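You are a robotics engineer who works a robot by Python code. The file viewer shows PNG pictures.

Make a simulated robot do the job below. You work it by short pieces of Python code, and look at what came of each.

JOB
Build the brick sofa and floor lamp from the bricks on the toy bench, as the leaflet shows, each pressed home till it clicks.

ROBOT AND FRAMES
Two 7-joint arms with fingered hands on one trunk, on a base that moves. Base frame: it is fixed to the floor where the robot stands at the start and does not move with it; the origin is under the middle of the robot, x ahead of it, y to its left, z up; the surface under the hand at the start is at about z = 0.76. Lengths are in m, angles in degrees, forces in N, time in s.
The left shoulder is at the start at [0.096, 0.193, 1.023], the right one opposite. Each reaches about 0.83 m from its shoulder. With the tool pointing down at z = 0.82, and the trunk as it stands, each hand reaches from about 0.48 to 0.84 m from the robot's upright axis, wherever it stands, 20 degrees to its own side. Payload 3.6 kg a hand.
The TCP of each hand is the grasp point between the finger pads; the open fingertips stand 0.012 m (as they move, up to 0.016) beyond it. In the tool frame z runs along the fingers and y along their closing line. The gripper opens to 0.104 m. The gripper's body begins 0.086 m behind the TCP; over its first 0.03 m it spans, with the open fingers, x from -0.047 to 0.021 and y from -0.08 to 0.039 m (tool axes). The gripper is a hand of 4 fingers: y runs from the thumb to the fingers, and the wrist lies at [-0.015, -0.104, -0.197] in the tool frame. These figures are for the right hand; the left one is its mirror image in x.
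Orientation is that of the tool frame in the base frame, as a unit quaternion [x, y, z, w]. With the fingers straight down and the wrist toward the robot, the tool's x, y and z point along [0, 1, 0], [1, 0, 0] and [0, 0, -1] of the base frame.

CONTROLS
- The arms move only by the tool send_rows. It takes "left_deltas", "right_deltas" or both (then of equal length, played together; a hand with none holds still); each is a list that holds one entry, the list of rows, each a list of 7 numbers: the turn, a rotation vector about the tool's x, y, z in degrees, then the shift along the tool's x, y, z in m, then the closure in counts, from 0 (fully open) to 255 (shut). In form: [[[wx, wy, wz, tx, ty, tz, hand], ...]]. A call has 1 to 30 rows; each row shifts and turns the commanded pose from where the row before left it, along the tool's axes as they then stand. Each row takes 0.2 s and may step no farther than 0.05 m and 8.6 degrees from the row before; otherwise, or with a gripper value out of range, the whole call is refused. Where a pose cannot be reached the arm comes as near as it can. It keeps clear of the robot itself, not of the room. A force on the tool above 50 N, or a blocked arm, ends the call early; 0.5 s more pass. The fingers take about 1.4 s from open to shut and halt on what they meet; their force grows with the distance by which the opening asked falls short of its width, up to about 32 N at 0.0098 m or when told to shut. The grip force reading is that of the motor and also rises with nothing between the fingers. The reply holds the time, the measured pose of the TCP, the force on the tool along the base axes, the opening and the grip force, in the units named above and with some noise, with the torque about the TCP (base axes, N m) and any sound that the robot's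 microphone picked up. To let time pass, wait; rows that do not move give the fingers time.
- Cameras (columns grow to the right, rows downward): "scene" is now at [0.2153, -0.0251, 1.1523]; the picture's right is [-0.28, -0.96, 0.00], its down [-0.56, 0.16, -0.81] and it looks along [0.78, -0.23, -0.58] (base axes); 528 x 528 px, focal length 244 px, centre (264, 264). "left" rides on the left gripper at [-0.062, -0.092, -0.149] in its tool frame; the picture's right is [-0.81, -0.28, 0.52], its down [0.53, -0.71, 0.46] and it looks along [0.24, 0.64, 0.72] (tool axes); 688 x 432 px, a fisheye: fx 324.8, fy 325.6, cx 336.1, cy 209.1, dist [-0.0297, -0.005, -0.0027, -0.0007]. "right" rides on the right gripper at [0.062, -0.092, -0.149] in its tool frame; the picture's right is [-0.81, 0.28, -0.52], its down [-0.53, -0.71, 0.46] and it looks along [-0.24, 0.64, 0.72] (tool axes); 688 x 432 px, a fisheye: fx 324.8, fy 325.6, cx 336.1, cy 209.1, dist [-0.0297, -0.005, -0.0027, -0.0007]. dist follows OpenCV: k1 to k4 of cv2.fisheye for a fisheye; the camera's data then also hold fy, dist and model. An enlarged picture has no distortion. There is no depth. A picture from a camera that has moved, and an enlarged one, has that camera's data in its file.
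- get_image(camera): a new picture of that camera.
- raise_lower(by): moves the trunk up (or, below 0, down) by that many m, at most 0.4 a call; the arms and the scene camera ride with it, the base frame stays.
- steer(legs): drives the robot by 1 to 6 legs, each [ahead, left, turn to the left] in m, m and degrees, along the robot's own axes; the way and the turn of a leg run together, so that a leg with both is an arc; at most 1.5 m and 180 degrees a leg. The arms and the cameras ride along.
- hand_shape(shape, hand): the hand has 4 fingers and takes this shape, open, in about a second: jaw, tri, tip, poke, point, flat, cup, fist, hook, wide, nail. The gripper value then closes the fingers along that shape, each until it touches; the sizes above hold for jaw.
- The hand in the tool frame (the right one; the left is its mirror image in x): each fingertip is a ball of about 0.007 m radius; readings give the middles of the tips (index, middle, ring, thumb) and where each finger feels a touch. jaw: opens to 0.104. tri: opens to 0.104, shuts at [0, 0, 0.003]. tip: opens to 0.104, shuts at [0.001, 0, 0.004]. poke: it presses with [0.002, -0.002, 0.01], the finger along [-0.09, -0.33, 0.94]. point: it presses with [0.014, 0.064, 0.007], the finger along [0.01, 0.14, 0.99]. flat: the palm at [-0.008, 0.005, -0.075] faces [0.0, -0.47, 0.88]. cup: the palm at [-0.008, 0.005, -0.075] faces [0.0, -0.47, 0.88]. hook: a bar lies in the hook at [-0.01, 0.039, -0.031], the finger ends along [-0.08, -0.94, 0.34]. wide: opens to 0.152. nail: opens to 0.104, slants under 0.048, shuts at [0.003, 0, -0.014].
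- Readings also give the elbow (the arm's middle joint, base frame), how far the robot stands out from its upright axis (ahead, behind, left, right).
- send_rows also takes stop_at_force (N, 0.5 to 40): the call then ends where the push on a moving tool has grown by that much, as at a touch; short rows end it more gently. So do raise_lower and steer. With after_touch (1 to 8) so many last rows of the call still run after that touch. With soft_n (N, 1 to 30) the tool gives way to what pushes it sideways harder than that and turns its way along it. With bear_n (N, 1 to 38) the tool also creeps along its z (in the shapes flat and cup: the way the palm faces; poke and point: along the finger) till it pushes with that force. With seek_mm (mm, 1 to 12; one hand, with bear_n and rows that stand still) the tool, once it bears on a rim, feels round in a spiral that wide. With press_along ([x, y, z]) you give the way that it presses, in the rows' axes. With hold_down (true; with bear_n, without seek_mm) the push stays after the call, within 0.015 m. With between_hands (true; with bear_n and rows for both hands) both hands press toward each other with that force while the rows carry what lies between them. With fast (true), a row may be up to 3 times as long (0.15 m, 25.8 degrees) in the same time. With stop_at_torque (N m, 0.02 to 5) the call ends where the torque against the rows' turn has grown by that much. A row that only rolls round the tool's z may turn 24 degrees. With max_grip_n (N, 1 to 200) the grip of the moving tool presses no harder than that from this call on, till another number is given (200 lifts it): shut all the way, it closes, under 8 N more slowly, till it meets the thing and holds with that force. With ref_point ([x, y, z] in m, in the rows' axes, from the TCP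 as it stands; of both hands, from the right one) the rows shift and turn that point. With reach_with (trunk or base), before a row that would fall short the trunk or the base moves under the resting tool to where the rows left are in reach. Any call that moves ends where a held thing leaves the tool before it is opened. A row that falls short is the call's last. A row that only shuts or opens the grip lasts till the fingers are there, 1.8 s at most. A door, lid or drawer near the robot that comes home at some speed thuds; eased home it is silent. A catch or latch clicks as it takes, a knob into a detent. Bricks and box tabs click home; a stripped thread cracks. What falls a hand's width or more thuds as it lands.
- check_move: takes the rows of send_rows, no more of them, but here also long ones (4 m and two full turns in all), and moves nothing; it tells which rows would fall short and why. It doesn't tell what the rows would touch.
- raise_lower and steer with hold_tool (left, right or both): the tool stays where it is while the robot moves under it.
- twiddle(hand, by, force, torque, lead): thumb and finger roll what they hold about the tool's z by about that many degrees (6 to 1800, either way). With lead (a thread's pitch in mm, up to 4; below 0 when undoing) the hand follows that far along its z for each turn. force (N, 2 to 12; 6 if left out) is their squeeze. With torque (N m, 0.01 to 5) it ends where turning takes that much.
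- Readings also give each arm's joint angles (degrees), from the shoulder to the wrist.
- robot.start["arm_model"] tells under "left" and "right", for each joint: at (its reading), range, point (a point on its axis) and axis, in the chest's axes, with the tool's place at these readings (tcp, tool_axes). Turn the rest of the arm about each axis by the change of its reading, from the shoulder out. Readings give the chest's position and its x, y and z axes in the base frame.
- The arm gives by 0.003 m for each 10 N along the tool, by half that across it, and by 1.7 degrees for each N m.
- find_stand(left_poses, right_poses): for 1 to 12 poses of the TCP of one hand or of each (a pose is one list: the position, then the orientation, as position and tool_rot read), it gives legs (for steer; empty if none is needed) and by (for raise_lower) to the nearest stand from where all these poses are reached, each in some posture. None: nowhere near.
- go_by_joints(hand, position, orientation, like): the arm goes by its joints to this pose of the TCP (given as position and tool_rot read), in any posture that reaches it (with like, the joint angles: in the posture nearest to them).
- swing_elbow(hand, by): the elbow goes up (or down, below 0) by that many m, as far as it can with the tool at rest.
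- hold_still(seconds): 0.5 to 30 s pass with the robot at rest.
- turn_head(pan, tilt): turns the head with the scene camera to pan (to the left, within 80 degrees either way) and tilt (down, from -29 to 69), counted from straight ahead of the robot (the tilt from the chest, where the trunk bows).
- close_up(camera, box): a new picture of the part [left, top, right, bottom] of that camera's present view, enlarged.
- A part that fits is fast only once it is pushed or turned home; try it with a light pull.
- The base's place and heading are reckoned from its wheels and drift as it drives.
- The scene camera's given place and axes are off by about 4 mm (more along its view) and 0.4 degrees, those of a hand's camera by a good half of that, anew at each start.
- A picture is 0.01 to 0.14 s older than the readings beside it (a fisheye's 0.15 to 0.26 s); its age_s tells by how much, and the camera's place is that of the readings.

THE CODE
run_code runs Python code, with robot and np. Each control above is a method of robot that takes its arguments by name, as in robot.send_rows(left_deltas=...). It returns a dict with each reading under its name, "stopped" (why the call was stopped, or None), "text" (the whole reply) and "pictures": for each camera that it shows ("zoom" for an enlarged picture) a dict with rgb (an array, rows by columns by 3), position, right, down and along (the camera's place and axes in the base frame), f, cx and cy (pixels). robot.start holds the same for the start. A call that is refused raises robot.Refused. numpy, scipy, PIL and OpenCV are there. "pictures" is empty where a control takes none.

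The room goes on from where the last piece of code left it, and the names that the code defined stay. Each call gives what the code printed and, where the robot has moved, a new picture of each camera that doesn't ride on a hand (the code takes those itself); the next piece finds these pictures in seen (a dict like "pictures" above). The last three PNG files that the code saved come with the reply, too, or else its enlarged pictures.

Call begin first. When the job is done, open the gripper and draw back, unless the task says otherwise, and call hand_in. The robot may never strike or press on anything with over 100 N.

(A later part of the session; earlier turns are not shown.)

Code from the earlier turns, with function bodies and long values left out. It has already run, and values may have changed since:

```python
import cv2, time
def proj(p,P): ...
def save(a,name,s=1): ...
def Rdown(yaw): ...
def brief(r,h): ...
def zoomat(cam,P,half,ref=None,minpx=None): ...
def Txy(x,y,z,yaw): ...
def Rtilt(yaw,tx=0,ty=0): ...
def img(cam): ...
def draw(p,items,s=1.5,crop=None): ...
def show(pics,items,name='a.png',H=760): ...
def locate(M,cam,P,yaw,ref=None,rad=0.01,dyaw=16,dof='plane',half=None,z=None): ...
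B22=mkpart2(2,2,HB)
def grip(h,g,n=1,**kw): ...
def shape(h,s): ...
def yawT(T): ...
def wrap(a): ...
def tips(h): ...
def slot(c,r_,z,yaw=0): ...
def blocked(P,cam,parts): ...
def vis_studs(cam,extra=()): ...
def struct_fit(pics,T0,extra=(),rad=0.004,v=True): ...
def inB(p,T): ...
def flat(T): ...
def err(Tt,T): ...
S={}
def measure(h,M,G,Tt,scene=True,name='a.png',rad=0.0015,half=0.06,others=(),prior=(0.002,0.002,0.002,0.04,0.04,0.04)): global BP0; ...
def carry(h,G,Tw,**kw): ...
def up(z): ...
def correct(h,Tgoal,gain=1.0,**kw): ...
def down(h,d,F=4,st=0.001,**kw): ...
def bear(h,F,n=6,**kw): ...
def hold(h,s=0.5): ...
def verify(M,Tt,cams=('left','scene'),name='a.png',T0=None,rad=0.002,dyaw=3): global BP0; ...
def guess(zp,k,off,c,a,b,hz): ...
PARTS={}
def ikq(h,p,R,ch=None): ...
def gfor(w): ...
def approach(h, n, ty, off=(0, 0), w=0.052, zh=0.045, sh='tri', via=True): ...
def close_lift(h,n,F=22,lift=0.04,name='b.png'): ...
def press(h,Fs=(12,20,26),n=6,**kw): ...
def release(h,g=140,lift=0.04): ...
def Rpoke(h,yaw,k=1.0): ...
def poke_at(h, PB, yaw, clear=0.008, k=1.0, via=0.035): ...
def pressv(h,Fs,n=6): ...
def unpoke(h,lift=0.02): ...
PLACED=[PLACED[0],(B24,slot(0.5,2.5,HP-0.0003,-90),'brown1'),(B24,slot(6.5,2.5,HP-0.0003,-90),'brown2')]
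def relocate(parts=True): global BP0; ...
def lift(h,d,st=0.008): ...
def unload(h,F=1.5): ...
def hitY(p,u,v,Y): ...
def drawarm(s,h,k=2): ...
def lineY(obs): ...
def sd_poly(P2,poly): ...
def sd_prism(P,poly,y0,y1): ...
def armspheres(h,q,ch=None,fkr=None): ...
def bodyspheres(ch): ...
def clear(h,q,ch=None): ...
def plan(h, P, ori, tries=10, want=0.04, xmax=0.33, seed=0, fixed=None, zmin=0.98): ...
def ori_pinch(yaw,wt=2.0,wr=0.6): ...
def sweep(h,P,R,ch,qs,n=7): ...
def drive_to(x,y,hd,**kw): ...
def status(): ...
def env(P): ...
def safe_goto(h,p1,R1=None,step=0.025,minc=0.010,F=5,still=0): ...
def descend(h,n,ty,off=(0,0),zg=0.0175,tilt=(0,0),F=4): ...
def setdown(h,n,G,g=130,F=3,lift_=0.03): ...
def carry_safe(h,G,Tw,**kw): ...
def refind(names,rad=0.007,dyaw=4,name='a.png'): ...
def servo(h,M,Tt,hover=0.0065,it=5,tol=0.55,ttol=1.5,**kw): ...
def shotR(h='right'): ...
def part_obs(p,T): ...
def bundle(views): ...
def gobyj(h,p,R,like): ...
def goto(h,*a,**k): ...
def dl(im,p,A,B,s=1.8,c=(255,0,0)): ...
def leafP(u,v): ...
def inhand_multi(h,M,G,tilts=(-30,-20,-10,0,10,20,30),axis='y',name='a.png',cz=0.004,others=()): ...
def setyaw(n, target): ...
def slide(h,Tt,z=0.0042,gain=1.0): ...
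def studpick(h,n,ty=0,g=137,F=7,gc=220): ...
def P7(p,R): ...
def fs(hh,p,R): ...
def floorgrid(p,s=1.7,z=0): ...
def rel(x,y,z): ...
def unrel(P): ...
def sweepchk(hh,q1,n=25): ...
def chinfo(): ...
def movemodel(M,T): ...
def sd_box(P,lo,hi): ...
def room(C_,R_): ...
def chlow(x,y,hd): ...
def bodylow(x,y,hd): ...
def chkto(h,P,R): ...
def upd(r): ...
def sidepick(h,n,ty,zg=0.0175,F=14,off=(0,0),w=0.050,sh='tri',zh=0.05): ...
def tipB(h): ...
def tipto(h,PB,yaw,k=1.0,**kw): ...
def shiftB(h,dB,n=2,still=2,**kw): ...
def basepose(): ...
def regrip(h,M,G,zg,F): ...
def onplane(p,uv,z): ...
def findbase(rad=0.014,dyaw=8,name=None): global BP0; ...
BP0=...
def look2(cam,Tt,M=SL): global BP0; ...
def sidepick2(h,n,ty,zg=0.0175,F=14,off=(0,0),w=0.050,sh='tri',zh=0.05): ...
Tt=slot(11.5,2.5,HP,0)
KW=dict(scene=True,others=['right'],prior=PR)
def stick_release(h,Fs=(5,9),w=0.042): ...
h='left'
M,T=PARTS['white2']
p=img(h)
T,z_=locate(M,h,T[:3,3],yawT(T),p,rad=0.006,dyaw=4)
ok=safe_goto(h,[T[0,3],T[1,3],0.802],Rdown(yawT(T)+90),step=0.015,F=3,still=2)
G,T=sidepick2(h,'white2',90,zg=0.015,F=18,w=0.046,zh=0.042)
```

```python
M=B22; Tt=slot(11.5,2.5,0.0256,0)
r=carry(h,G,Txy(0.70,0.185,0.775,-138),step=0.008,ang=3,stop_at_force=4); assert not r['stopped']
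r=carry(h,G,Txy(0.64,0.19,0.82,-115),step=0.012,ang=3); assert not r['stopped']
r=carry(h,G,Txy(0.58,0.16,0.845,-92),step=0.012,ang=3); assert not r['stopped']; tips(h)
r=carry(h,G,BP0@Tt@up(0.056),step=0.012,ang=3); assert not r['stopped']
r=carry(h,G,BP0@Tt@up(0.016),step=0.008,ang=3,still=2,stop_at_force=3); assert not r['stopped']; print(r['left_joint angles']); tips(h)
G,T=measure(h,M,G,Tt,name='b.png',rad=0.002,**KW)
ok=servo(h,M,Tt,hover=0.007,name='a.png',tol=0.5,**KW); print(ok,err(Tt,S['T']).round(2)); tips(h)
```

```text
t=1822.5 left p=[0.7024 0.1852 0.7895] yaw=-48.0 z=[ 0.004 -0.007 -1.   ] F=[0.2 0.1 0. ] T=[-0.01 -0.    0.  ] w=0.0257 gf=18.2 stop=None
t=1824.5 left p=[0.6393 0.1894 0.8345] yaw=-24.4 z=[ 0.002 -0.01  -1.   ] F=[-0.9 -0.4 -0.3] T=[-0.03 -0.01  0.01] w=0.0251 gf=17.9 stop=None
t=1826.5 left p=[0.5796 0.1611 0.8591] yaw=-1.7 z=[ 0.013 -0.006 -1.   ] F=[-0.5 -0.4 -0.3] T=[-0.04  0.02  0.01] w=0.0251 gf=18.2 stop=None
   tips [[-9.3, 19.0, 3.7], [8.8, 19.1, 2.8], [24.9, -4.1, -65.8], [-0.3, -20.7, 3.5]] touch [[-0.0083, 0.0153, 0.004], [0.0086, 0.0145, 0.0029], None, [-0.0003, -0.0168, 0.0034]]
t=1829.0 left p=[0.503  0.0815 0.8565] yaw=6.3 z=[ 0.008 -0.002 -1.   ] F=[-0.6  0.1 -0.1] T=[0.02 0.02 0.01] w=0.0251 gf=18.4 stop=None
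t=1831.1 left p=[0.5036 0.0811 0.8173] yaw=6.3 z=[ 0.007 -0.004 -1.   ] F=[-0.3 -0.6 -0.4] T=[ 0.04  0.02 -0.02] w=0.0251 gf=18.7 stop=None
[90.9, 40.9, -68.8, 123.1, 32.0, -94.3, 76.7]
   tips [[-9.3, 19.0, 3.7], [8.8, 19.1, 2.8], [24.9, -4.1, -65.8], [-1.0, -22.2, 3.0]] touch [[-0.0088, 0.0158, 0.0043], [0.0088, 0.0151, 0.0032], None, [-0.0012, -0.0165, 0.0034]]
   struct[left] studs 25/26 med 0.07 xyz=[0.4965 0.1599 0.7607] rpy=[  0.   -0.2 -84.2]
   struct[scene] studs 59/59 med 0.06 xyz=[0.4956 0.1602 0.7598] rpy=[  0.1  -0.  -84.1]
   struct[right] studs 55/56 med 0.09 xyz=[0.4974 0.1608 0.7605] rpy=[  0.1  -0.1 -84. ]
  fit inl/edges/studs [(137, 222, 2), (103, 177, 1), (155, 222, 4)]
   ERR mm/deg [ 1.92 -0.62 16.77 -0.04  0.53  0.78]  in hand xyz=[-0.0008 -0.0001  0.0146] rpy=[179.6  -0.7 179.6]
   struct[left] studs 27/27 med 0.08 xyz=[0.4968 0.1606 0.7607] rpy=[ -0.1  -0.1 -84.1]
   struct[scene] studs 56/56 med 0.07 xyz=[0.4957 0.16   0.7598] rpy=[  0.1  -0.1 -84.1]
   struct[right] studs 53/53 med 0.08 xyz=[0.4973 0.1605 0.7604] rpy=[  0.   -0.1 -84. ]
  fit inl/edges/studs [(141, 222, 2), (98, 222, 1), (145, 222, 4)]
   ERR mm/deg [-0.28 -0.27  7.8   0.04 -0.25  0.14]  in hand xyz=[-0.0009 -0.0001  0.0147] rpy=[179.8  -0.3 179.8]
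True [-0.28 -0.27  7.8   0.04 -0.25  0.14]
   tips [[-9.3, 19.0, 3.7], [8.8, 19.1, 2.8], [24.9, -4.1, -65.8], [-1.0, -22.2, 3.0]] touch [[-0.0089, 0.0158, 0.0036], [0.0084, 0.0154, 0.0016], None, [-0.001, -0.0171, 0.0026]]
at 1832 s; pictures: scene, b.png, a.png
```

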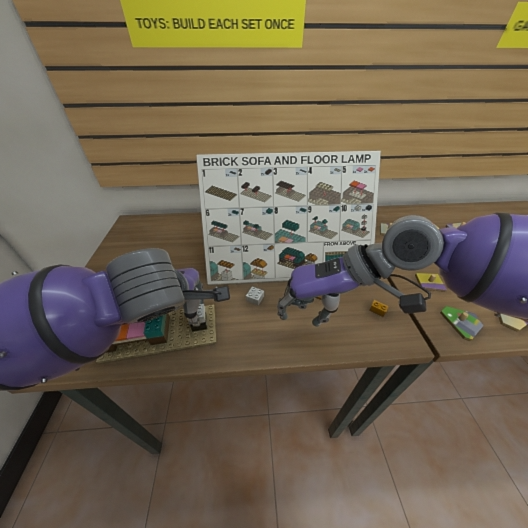

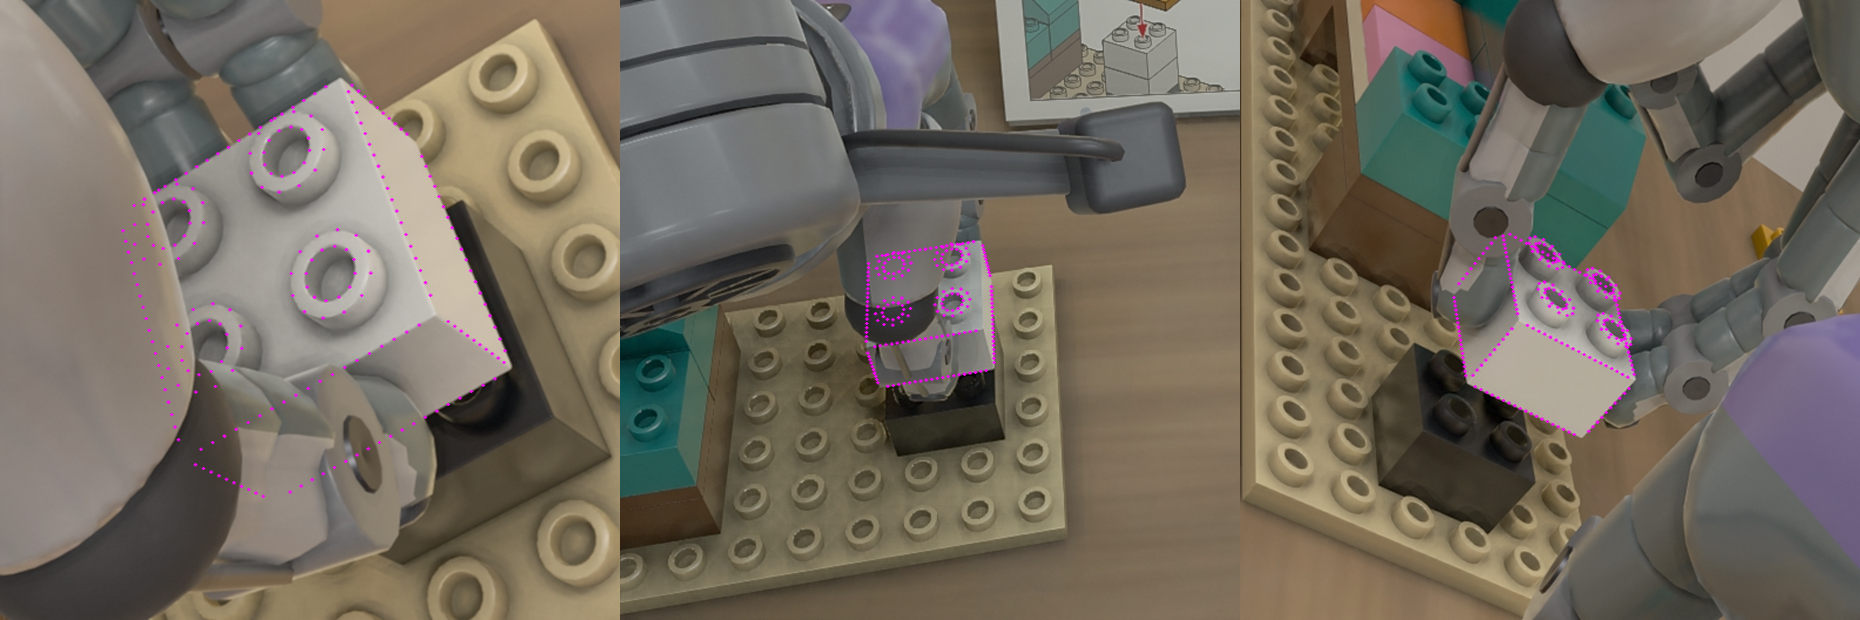

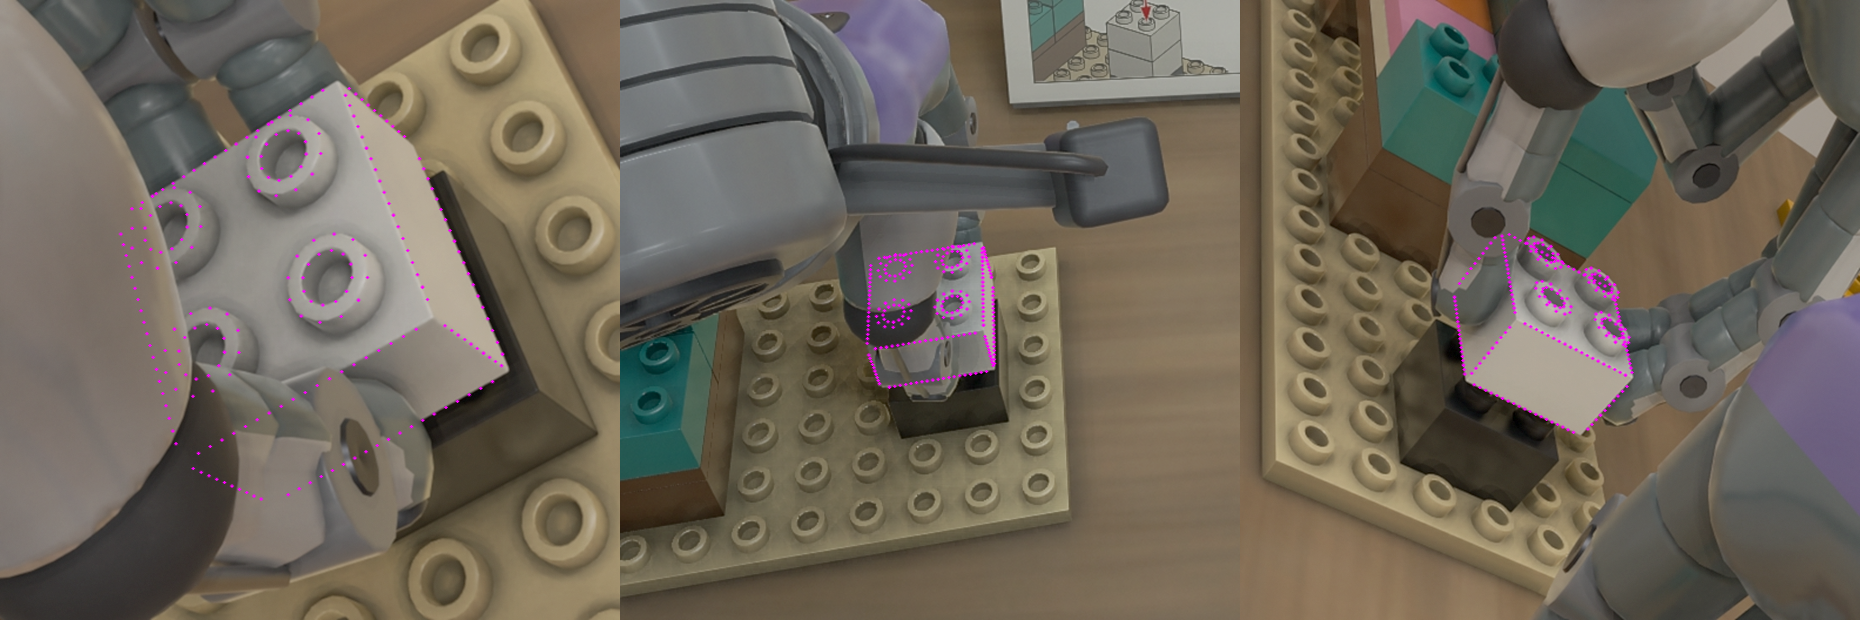

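```python
def engage(h,M,Tt,**kw):
    r=down(h,0.008,3,0.0008); G,T=measure(h,M,S['G'],Tt,**kw)
    for i in range(3):
        e=err(Tt,S['T'])
        if e[2]<3.75 and np.hypot(e[0],e[1])<0.7: return True
        r=correct(h,Tt@up(0.0041),0.9); r=down(h,0.004,3,0.0007); G,T=measure(h,M,S['G'],Tt,**kw)
    e=err(Tt,S['T']); return bool(e[2]<3.75 and np.hypot(e[0],e[1])<0.7)
print(engage(h,M,Tt,**KW)); tips(h)
```

```text
t=1834.4 left p=[0.5063 0.0817 0.8039] yaw=6.0 z=[ 0.007 -0.013 -1.   ] F=[-0.2  0.4  0.4] T=[ 0.01  0.03 -0.02] w=0.0254 gf=17.9 stop=stopped in row 9 (left hand): the force on the tool changed by as much as was asked; the commanded pose now lies on the row's line, as far along as the tool got
   > stopped in row 9 (left hand): the force on the tool changed by as much as was asked; the commanded pose now lies on the row's line, as far along as the tool got
   struct[left] studs 26/27 med 0.07 xyz=[0.4967 0.1602 0.7609] rpy=[ -0.1  -0.2 -84.2]
   struct[scene] studs 53/53 med 0.05 xyz=[0.4956 0.1601 0.7598] rpy=[  0.1  -0.1 -84.1]
   struct[right] studs 52/52 med 0.08 xyz=[0.4972 0.1609 0.7604] rpy=[  0.1  -0.1 -84. ]
  fit inl/edges/studs [(135, 222, 3), (84, 177, 1), (155, 222, 4)]
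   ERR mm/deg [ 0.59  0.38  3.93 -0.22  0.82  0.56]  in hand xyz=[-0.0008 -0.0003  0.0143] rpy=[179.5  -1.4 179.4]
t=1836.5 left p=[0.5052 0.0828 0.8037] yaw=5.6 z=[ 0.014 -0.02  -1.   ] F=[-0.3  0.2  0.9] T=[ 0.01  0.02 -0.01] w=0.0254 gf=18.0 stop=stopped in row 5 (left hand): the force on the tool changed by as much as was asked; the commanded pose now lies on the row's line, as far along as the tool got
   > stopped in row 5 (left hand): the force on the tool changed by as much as was asked; the commanded pose now lies on the row's line, as far along as the tool got
   struct[left] studs 29/29 med 0.08 xyz=[0.4966 0.1609 0.7598] rpy=[ -0.   -0.1 -84.1]
   struct[scene] studs 54/54 med 0.06 xyz=[0.4956 0.1601 0.7598] rpy=[  0.1  -0.1 -84.1]
   struct[right] studs 50/52 med 0.11 xyz=[0.4972 0.1608 0.7604] rpy=[  0.   -0.1 -84. ]
  fit inl/edges/studs [(131, 222, 3), (79, 177, 2), (152, 222, 4)]
   ERR mm/deg [-0.21  0.04  3.04  0.27  0.08  0.07]  in hand xyz=[-0.0008 -0.0001  0.0145] rpy=[179.6  -1.3 179.4]
True
   tips [[-9.3, 19.0, 3.7], [8.8, 19.1, 2.8], [24.9, -4.1, -65.8], [-1.0, -22.2, 3.0]] touch [[-0.0085, 0.0152, 0.0037], [0.0086, 0.0153, 0.0028], None, [-0.0003, -0.0174, 0.0032]]
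at 1836 s; pictures: scene, a.png
```

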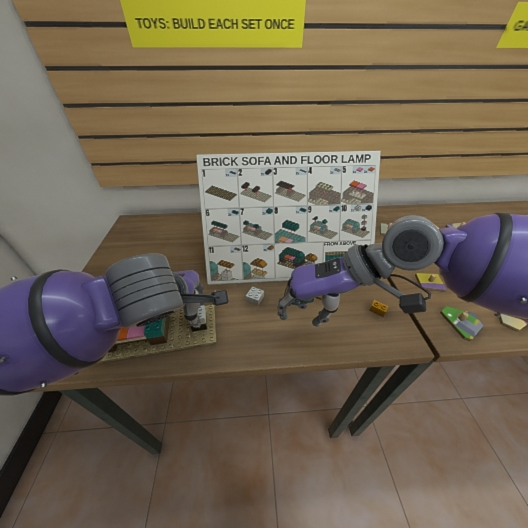

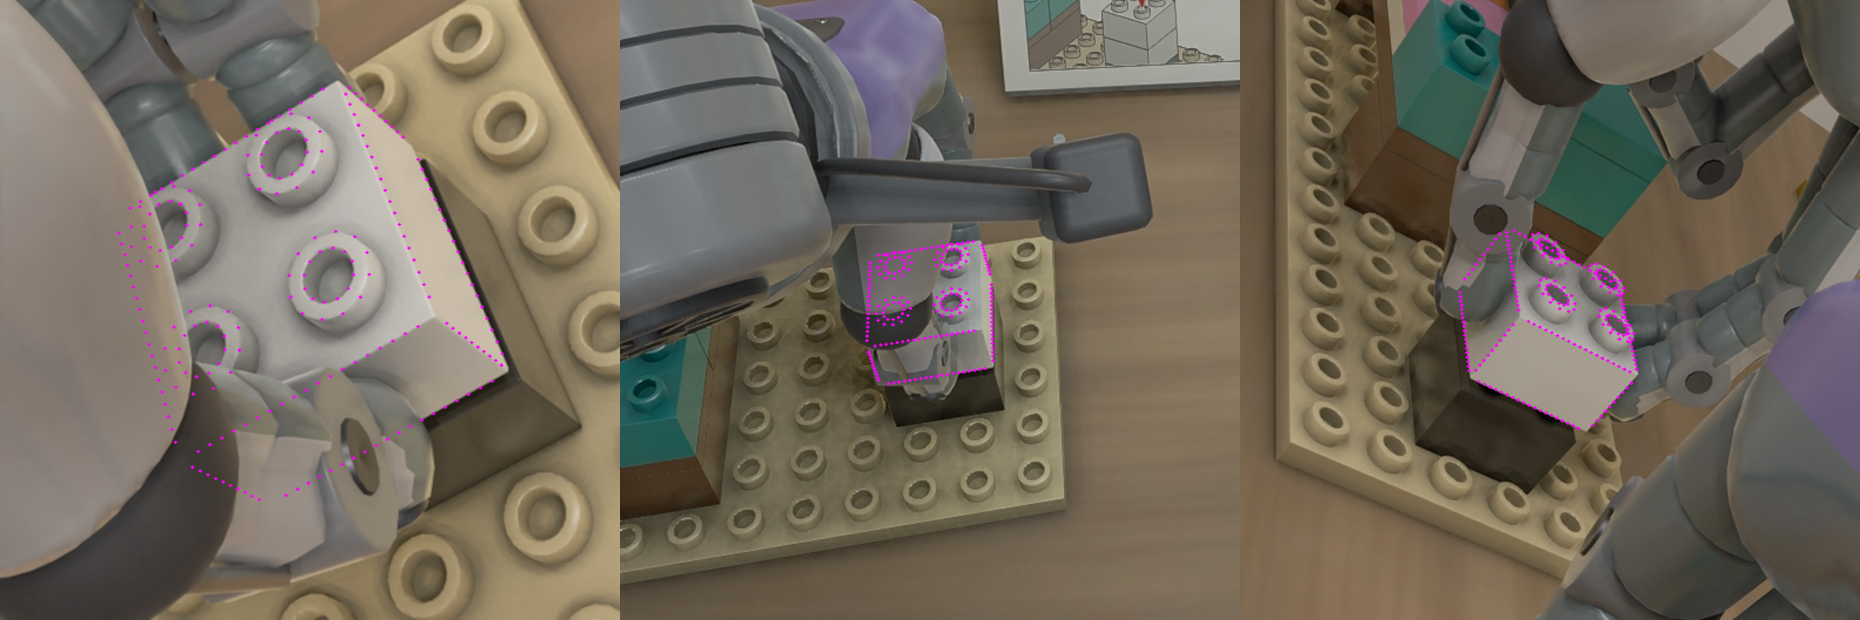

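```python
r=grip(h,255,2,max_grip_n=26); brief(r,h)
ok=pressv(h,(6,11,15,18)); tips(h); print(ok)
T=verify(M,Tt,cams=('left','right'),T0=Tt@up(0 if ok else 0.0015),rad=0.001,dyaw=1)
```

```text
t=1837.1 left p=[0.5052 0.0829 0.8037] yaw=5.6 z=[ 0.014 -0.02  -1.   ] F=[0.  0.7 0.3] T=[ 0.   -0.01  0.03] w=0.0235 gf=25.9 stop=None
t=1838.5 left p=[0.506  0.0824 0.8019] yaw=5.5 z=[ 0.017 -0.023 -1.   ] F=[-1.7  0.2  6.2] T=[0.01 0.06 0.02] w=0.0234 gf=25.8 stop=None
t=1839.9 left p=[0.5062 0.0822 0.8   ] yaw=5.5 z=[ 0.018 -0.024 -1.   ] F=[-0.8  1.8  9.7] T=[0.01 0.03 0.04] w=0.0238 gf=26.0 stop=None
   > heard: click
   tips [[-10.7, 19.2, 4.4], [8.8, 19.1, 2.8], [24.9, -4.1, -65.8], [-0.9, -20.2, 2.5]] touch [[-0.01, 0.0153, 0.0048], [0.0087, 0.0155, 0.003], None, [-0.0017, -0.0168, 0.0035]]
True
   struct[left] studs 30/30 med 0.07 xyz=[0.4969 0.1598 0.7605] rpy=[ -0.   -0.2 -84.3]
   struct[right] studs 46/46 med 0.07 xyz=[0.4963 0.1609 0.7615] rpy=[  0.2  -0.  -83.9]
  fit inl/edges/studs [(138, 222, 3), (152, 222, 4)]
   VERIFY [-0.25  0.11  0.09  0.84  0.49 -0.32]
at 1840 s; pictures: scene, a.png
```

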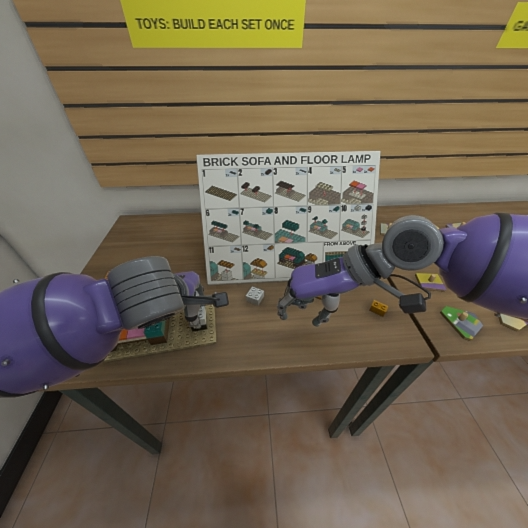

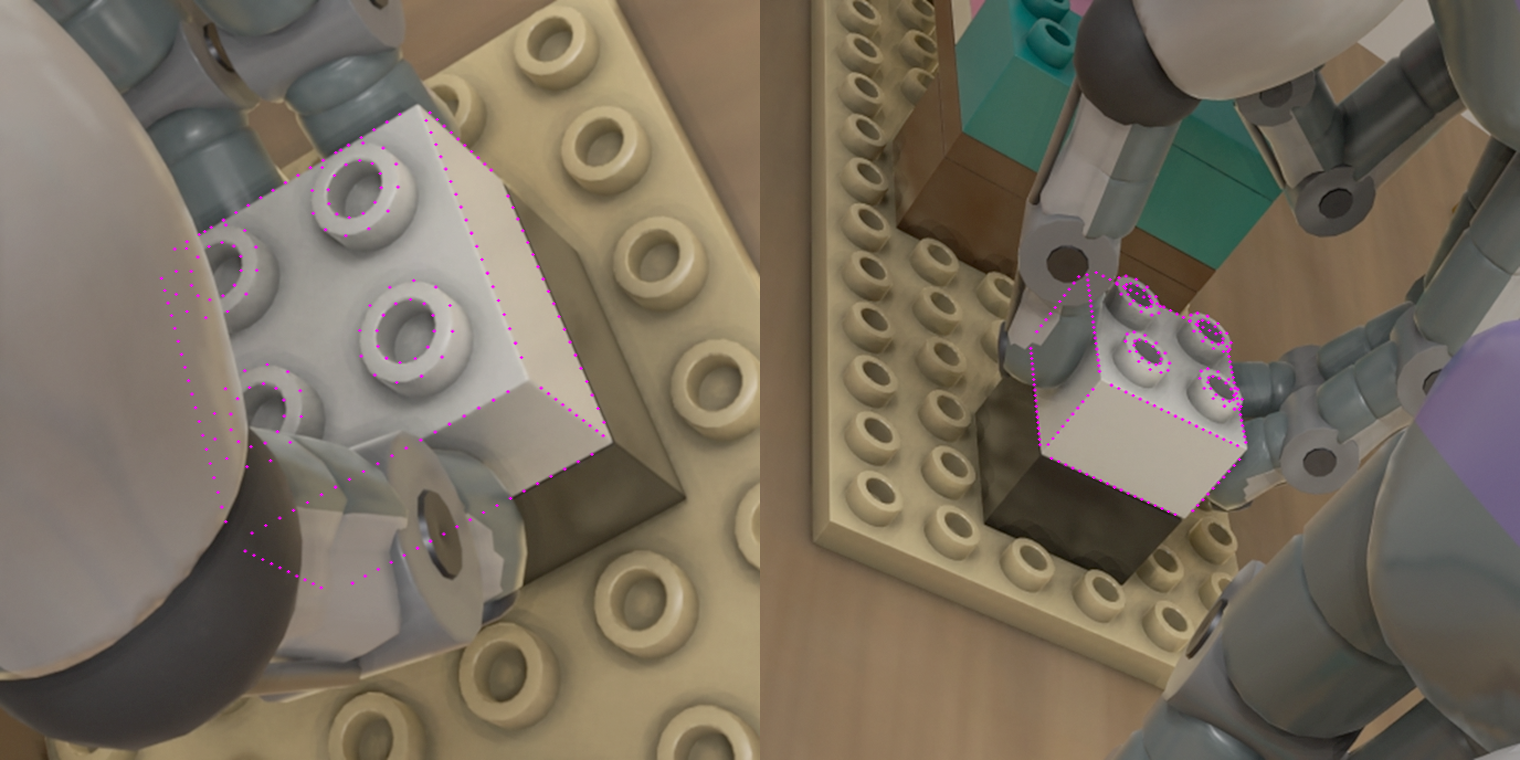

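```python
def release(h,w=0.044,up_=0.045):
    S['allow_loss']=True
    unload(h); r=grip(h,gfor(w),3,max_grip_n=20); brief(r,h)
    S['allow_loss']=False
    r=down(h,-0.012,None,0.003); lift(h,up_)
release(h)
T=verify(M,Tt,cams=('right','scene'),rad=0.001,dyaw=1,name='c.png')
PLACED.append((B22,Tt,'white2')); PARTS.pop('white2')
ok=safe_goto('right',[0.44,-0.28,0.86],Rtilt(70,-8,0),step=0.05); assert ok
M,T=PARTS['white1']
ok=safe_goto(h,[0.545,-0.03,0.86],Rdown(yawT(T)+90),step=0.04); assert ok
ok=safe_goto(h,[T[0,3]-0.003,T[1,3],0.805],Rdown(yawT(T)+90),step=0.02,F=3,still=2); assert ok
p=img(h); T,z_=locate(M,h,T[:3,3],yawT(T),p,rad=0.005,dyaw=4); PARTS['white1']=(M,T)
z2=zoomat(h,T[:3,3]+[0.02,0,0],0.07,p); Ln=[[0.617,y,0.765] for y in np.linspace(-0.1,0.02,30)]
im=draw(z2,[(M,T)],1).copy()
for X in (0.60,0.61,0.62,0.63):
    for u in proj(z2,np.array([[X,y,0.7597] for y in np.linspace(-0.1,0.02,30)])): cv2.circle(im,(int(u[0]),int(u[1])),1,(0,255,0),-1)
save(im,'a.png',1.3)
```

```text
t=1841.1 left p=[0.5044 0.0822 0.8013] yaw=5.5 z=[ 0.012 -0.023 -1.   ] F=[0.9 0.1 0.8] T=[0.   0.   0.01] w=0.0229 gf=25.8 stop=None
t=1842.9 left p=[0.5052 0.0819 0.7982] yaw=5.5 z=[ 0.012 -0.023 -1.   ] F=[ 0.4 -0.8 -0.1] T=[-0.04  0.01  0.03] w=0.0442 gf=0.1 stop=None
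t=1844.2 left p=[0.5046 0.0824 0.811 ] yaw=5.2 z=[ 0.015 -0.022 -1.   ] F=[0.5 0.2 0.1] T=[ 0.01 -0.03  0.  ] w=0.0442 gf=0.0 stop=None
t=1845.7 left p=[0.5046 0.0829 0.8559] yaw=5.5 z=[ 0.016 -0.021 -1.   ] F=[ 0.  -0.1  0.1] T=[-0.02 -0.04 -0.02] w=0.0442 gf=0.0 stop=None
   struct[right] studs 50/50 med 0.08 xyz=[0.4961 0.1618 0.7609] rpy=[  0.2   0.  -84.1]
   struct[scene] studs 67/67 med 0.08 xyz=[0.4954 0.1601 0.76  ] rpy=[  0.1   0.  -84.1]
  fit inl/edges/studs [(192, 222, 4), (128, 177, 2)]
   VERIFY [-0.16  0.12 -0.12  0.24  0.19 -0.21]
t=1854.1 right p=[ 0.4394 -0.28    0.8588] yaw=69.6 z=[ 0.046  0.128 -0.991] F=[-0.2 -0.1 -0.5] T=[-0.01 -0.02  0.03] w=0.047 gf=0.1 stop=None
   worst (0.11, 'fing', 'table') q [98.8, 82.4, -73.0, 111.8, 119.6, -53.2, -54.1]
t=1861.7 left p=[ 0.5468 -0.0282  0.8588] yaw=-29.9 z=[-0.    -0.003 -1.   ] F=[-0.4 -0.4  0. ] T=[-0.04  0.01 -0.03] w=0.0442 gf=0.3 stop=None
   worst (0.073, 'fing', 'leaf') q [99.9, 28.4, -67.9, 106.5, 48.5, -77.1, 41.5]
t=1865.6 left p=[ 0.5662 -0.0428  0.8044] yaw=-30.3 z=[ 0.001 -0.001 -1.   ] F=[ 0.8 -0.1 -0.4] T=[ 0.   -0.03 -0.05] w=0.0442 gf=0.0 stop=None
   worst (0.027, 'fing', 'leaf') q [95.6, 24.9, -70.3, 97.8, 43.7, -69.9, 38.4]
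  fit inl/edges/studs [(179, 222, 4)]
   xyz=[ 0.5708 -0.0434  0.7597] rpy=[   0.    0. -120.] 21.9
at 1866 s; pictures: scene, c.png, a.png
```

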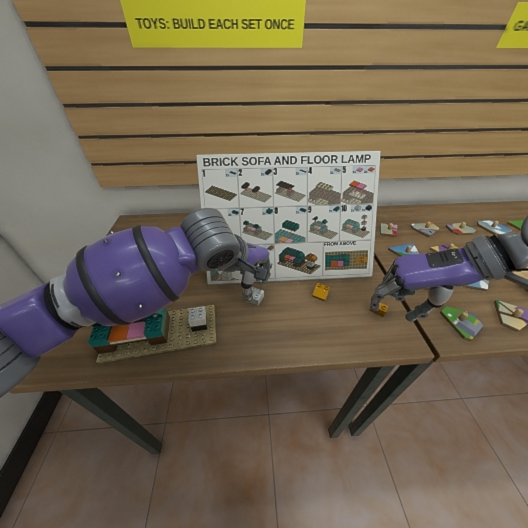

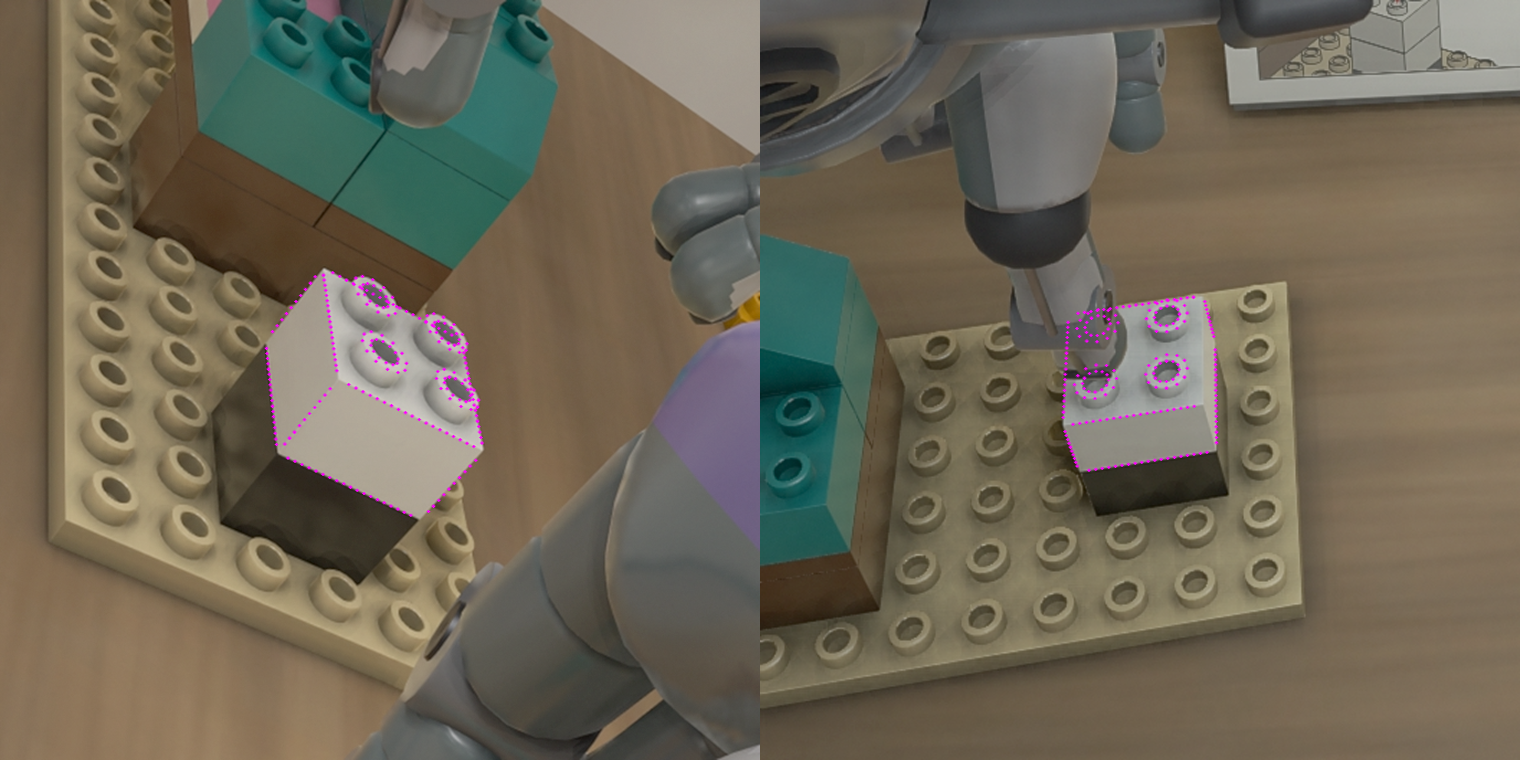

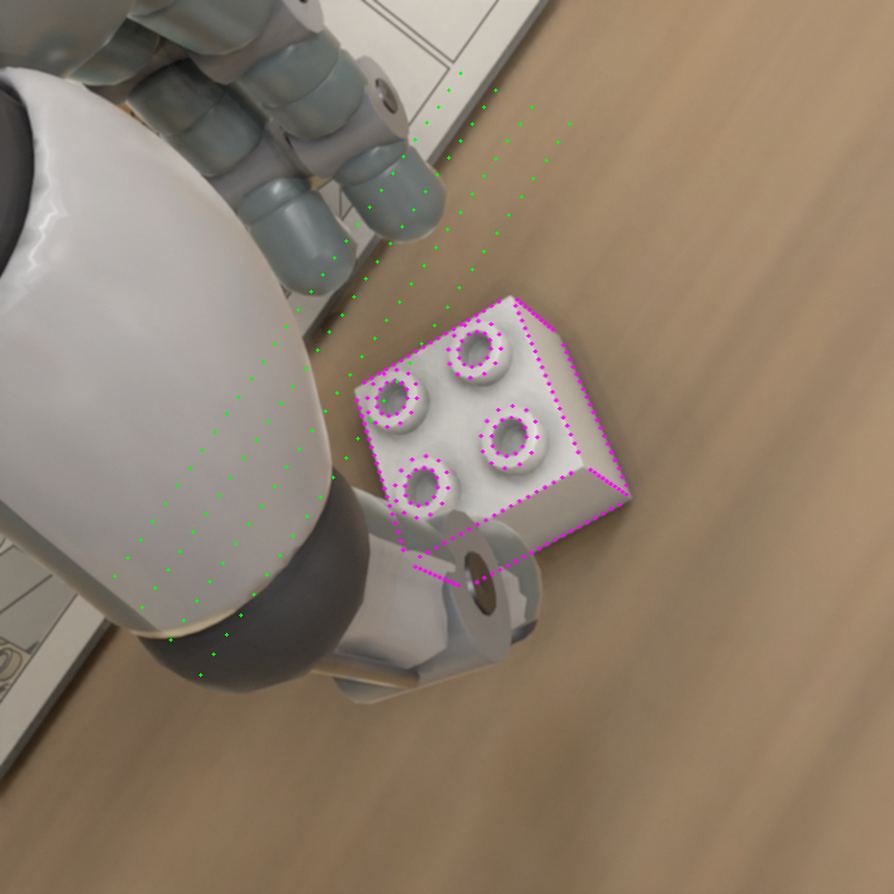

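```python
G,T=sidepick2(h,'white1',90,zg=0.0155,F=18,w=0.043,zh=0.042)
```

```text
t=1866.5 left p=[ 0.5705 -0.0433  0.802 ] yaw=-29.8 z=[ 0.001 -0.001 -1.   ] F=[-1.3 -0.2 -0.3] T=[0.   0.   0.02] w=0.0426 gf=0.1 stop=None
  fit inl/edges/studs [(181, 222, 3)]
   xyz=[ 0.5703 -0.0424  0.7597] rpy=[   0.     0.  -120.1] 20.2
t=1868.3 left p=[ 0.5723 -0.0398  0.7767] yaw=-30.3 z=[ 0.001 -0.001 -1.   ] F=[ 0.  -0.3 -0.4] T=[-0.   -0.01 -0.02] w=0.0426 gf=0.0 stop=None
t=1868.8 left p=[ 0.5722 -0.0398  0.7767] yaw=-30.3 z=[ 0.001 -0.001 -1.   ] F=[0.5 0.  0.3] T=[0.03 0.04 0.  ] w=0.0426 gf=0.0 stop=None
  fit inl/edges/studs [(155, 222, 3)]
   world xyz=[ 0.5711 -0.0414  0.7601] rpy=[  -0.    -0.1 -120.2] in hand xyz=[-0.0003 -0.0005  0.0178] rpy=[179.9  -0.  179.8]
   trim [-0.3 -0.4  2.3]
  fit inl/edges/studs [(155, 222, 2)]
   world xyz=[ 0.5703 -0.0414  0.7593] rpy=[  -0.1   -0.1 -120.2] in hand xyz=[-0.0002 -0.      0.015 ] rpy=[179.9   0.  179.7]
t=1871.3 left p=[ 0.5703 -0.0397  0.7732] yaw=-30.3 z=[ 0.001 -0.001 -1.   ] F=[-0.5 -0.6  0.5] T=[-0.02 -0.02  0.  ] w=0.0243 gf=17.3 stop=None
   tips [[-8.7, 17.7, 3.3], [8.2, 19.4, 4.2], [24.8, -7.0, -61.5], [0.9, -21.4, 3.2]] touch [[-0.0097, 0.0149, 0.0032], [0.0087, 0.0143, 0.0037], None, [0.0001, -0.0177, 0.0024]]
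t=1872.4 left p=[ 0.572  -0.0421  0.7808] yaw=-30.3 z=[ 0.001 -0.001 -1.   ] F=[0.4 0.8 0.4] T=[-0.03  0.02  0.  ] w=0.0241 gf=17.9 stop=None
  fit inl/edges/studs [(142, 222, 2)]
   world xyz=[ 0.5707 -0.0411  0.7653] rpy=[  -0.8    0.2 -122.8] in hand xyz=[ 0.0003 -0.0004  0.0144] rpy=[ 179.1   -0.3 -177.5]
t=1875.4 left p=[ 0.572  -0.0421  0.7807] yaw=-30.3 z=[ 0.001 -0.001 -1.   ] F=[-0.2 -0.3  0.6] T=[-0.01 -0.    0.02] w=0.0241 gf=18.1 stop=None
   tips [[-8.7, 17.7, 3.3], [8.2, 19.4, 4.2], [24.6, -5.1, -64.5], [0.9, -21.4, 3.2]] touch [[-0.0093, 0.0135, 0.0039], [0.0077, 0.0151, 0.0035], None, [0.0004, -0.017, 0.0033]]
  fit inl/edges/studs [(143, 222, 2)]
   world xyz=[ 0.5707 -0.0411  0.7653] rpy=[  -0.8    0.2 -122.8] in hand xyz=[ 0.0003 -0.0004  0.0144] rpy=[ 179.1   -0.3 -177.5]
at 1875 s; pictures: scene, a.png
```

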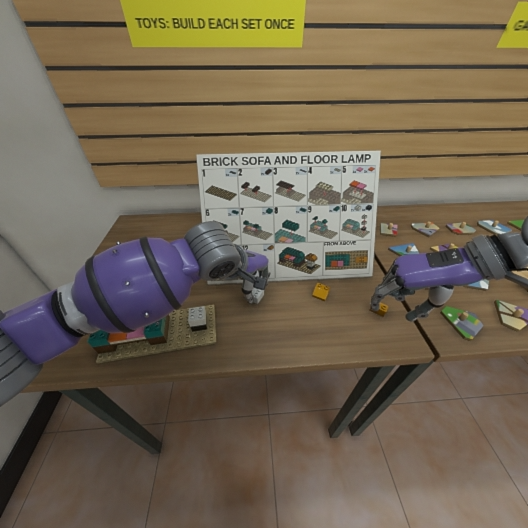

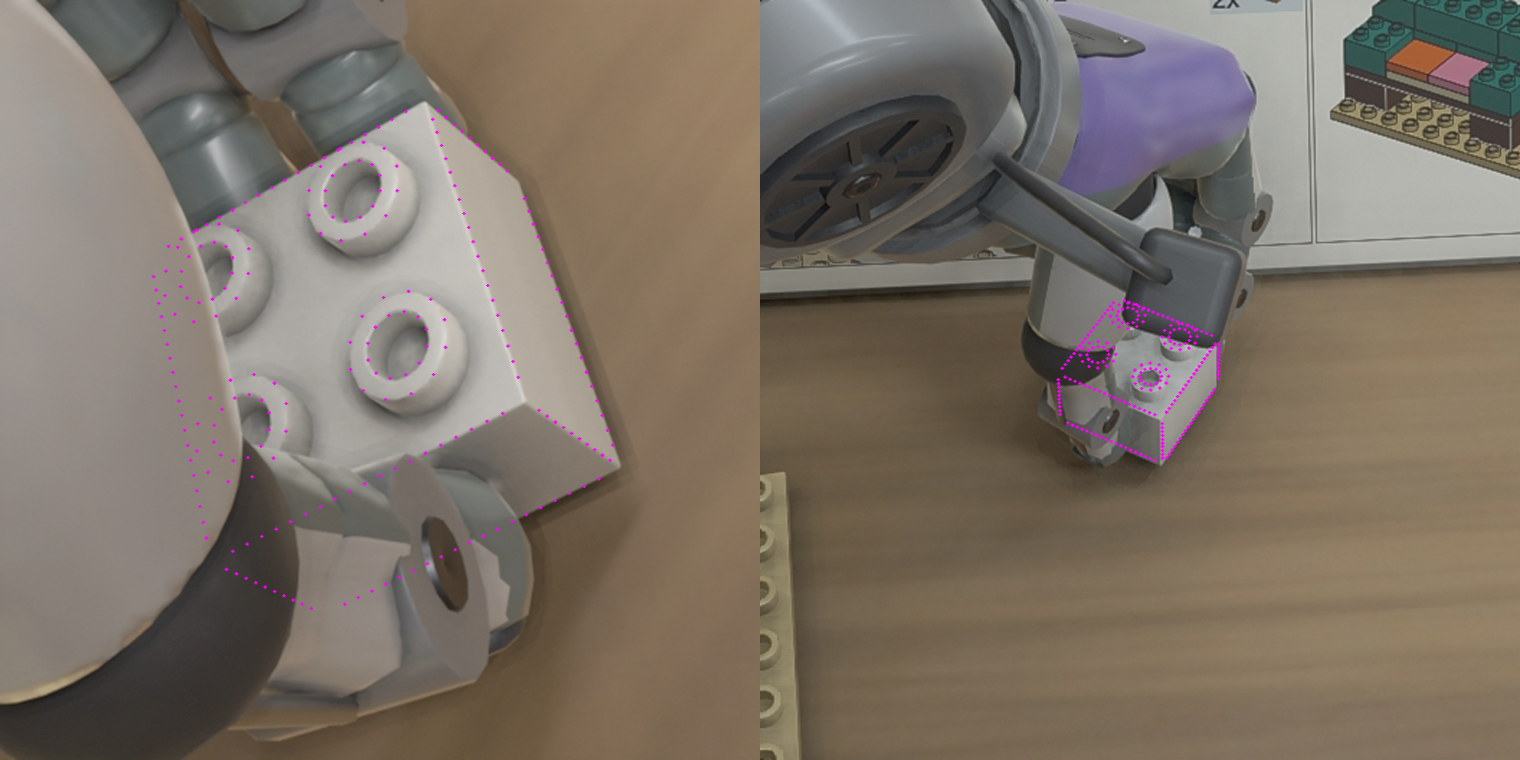

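```python
M=B22; Tt=slot(11.5,2.5,0.0448,0)
r=carry(h,G,Txy(0.555,-0.035,0.79,-120),step=0.008,ang=3,stop_at_force=4); assert not r['stopped']
r=carry(h,G,Txy(0.53,0.0,0.835,-100),step=0.012,ang=3); assert not r['stopped']; tips(h)
r=carry(h,G,BP0@Tt@up(0.03),step=0.01,ang=3); assert not r['stopped']
ok=safe_goto('right',[0.46,-0.12,0.85],Rtilt(78,-8,0),step=0.05); assert ok
r=carry(h,G,BP0@Tt@up(0.016),step=0.007,ang=3,still=2,stop_at_force=3); assert not r['stopped']; print(r['left_joint angles']); tips(h)
G,T=measure(h,M,G,Tt,name=None,rad=0.002,**KW)
ok=servo(h,M,Tt,hover=0.007,name='b.png',tol=0.5,**KW); print(ok,err(Tt,S['T']).round(2)); tips(h)
if ok: print(engage(h,M,Tt,**KW))
```

```text
t=1877.1 left p=[ 0.5546 -0.0336  0.8043] yaw=-27.4 z=[ 0.004 -0.013 -1.   ] F=[-0.2  0.4  0.8] T=[ 0.01 -0.05  0.01] w=0.0241 gf=17.6 stop=None
t=1879.0 left p=[ 0.529  -0.0001  0.8493] yaw=-7.5 z=[ 0.023 -0.009 -1.   ] F=[ 0.4 -0.6  0.7] T=[0.01 0.   0.  ] w=0.0241 gf=18.4 stop=None
   tips [[-8.9, 19.6, 4.6], [8.2, 19.4, 4.2], [26.4, -4.2, -66.5], [0.5, -21.7, 3.1]] touch [[-0.0097, 0.0151, 0.004], [0.0075, 0.0148, 0.0036], None, [0.0003, -0.0179, 0.0026]]
t=1881.3 left p=[0.5034 0.0791 0.8491] yaw=8.2 z=[ 0.008 -0.006 -1.   ] F=[ 0.8 -0.2  0.2] T=[-0.   -0.01 -0.01] w=0.0244 gf=18.4 stop=None
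t=1889.2 right p=[ 0.4598 -0.1197  0.8497] yaw=77.7 z=[ 0.028  0.138 -0.99 ] F=[-1.  -0.6 -0.2] T=[ 0.03 -0.03 -0.03] w=0.047 gf=0.2 stop=None
   worst (0.122, 'fing', 'table') q [105.8, 59.3, -80.5, 114.4, 102.0, -48.3, -32.1]
t=1890.4 left p=[0.5054 0.0803 0.8345] yaw=8.6 z=[ 0.025 -0.004 -1.   ] F=[-0.1  0.   0.3] T=[ 0.04 -0.01  0.02] w=0.0227 gf=18.2 stop=None
[90.5, 39.7, -65.7, 124.3, 31.7, -98.6, 77.2]
   tips [[-9.5, 17.7, 3.9], [9.3, 19.4, 2.8], [26.4, -4.2, -66.5], [0.6, -21.4, 3.0]] touch [[-0.0089, 0.0135, 0.0043], [0.0092, 0.0145, 0.0034], None, [0.0008, -0.016, 0.0023]]
   struct[left] studs 30/30 med 0.07 xyz=[0.4965 0.16   0.7605] rpy=[  0.   -0.1 -84.2]
   struct[scene] studs 59/59 med 0.06 xyz=[0.4956 0.1601 0.7597] rpy=[  0.1  -0.  -84.1]
   struct[right] studs 40/43 med 0.09 xyz=[0.4951 0.1607 0.7597] rpy=[  0.1  -0.  -84. ]
  fit inl/edges/studs [(141, 222, 2), (72, 177, 0), (156, 222, 4)]
   ERR mm/deg [-0.27 -0.47 15.63  1.14  1.07  0.79]  in hand xyz=[ 0.0004 -0.0007  0.0143] rpy=[ 179.8   -1.3 -178.1]
   struct[left] studs 29/29 med 0.07 xyz=[0.4965 0.1598 0.7606] rpy=[ -0.   -0.1 -84.2]
   struct[scene] studs 59/59 med 0.06 xyz=[0.4956 0.1601 0.7597] rpy=[  0.1  -0.  -84.2]
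   struct[right] studs 54/59 med 0.12 xyz=[0.4951 0.1608 0.7597] rpy=[  0.1  -0.  -84. ]
  fit inl/edges/studs [(129, 222, 2), (115, 222, 0), (143, 222, 4)]
   ERR mm/deg [-0.09 -0.38  8.33  0.05  0.13 -0.04]  in hand xyz=[ 0.0002 -0.001   0.0141] rpy=[ 179.8   -1.2 -178.1]
True [-0.09 -0.38  8.33  0.05  0.13 -0.04]
   tips [[-9.5, 17.7, 3.9], [9.3, 19.4, 2.8], [26.4, -4.2, -66.5], [0.6, -21.4, 3.0]] touch [[-0.009, 0.0135, 0.0046], [0.0094, 0.0149, 0.0028], None, [0.0001, -0.0169, 0.0027]]
t=1893.8 left p=[0.5057 0.0823 0.8221] yaw=7.7 z=[ 0.006 -0.019 -1.   ] F=[-1.1  1.5  1. ] T=[0.01 0.04 0.05] w=0.0224 gf=18.1 stop=stopped in row 10 (left hand): the force on the tool changed by as much as was asked; the commanded pose now lies on the row's line, as far along as the tool got
   > stopped in row 10 (left hand): the force on the tool changed by as much as was asked; the commanded pose now lies on the row's line, as far along as the tool got
   struct[left] studs 27/27 med 0.06 xyz=[0.497  0.1595 0.7596] rpy=[  0.   -0.2 -84.2]
   struct[scene] studs 59/59 med 0.08 xyz=[0.4954 0.1599 0.7598] rpy=[  0.1  -0.1 -84.2]
   struct[right] studs 51/56 med 0.11 xyz=[0.495  0.161  0.7597] rpy=[  0.1  -0.  -84. ]
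  fit inl/edges/studs [(135, 222, 2), (77, 177, 0), (144, 222, 4)]
   ERR mm/deg [-0.17 -0.18  3.17 -0.24  0.54 -0.13]  in hand xyz=[ 0.0002 -0.0008  0.0141] rpy=[ 179.5   -1.5 -177.9]
True
at 1894 s; pictures: scene, b.png, a.png
```

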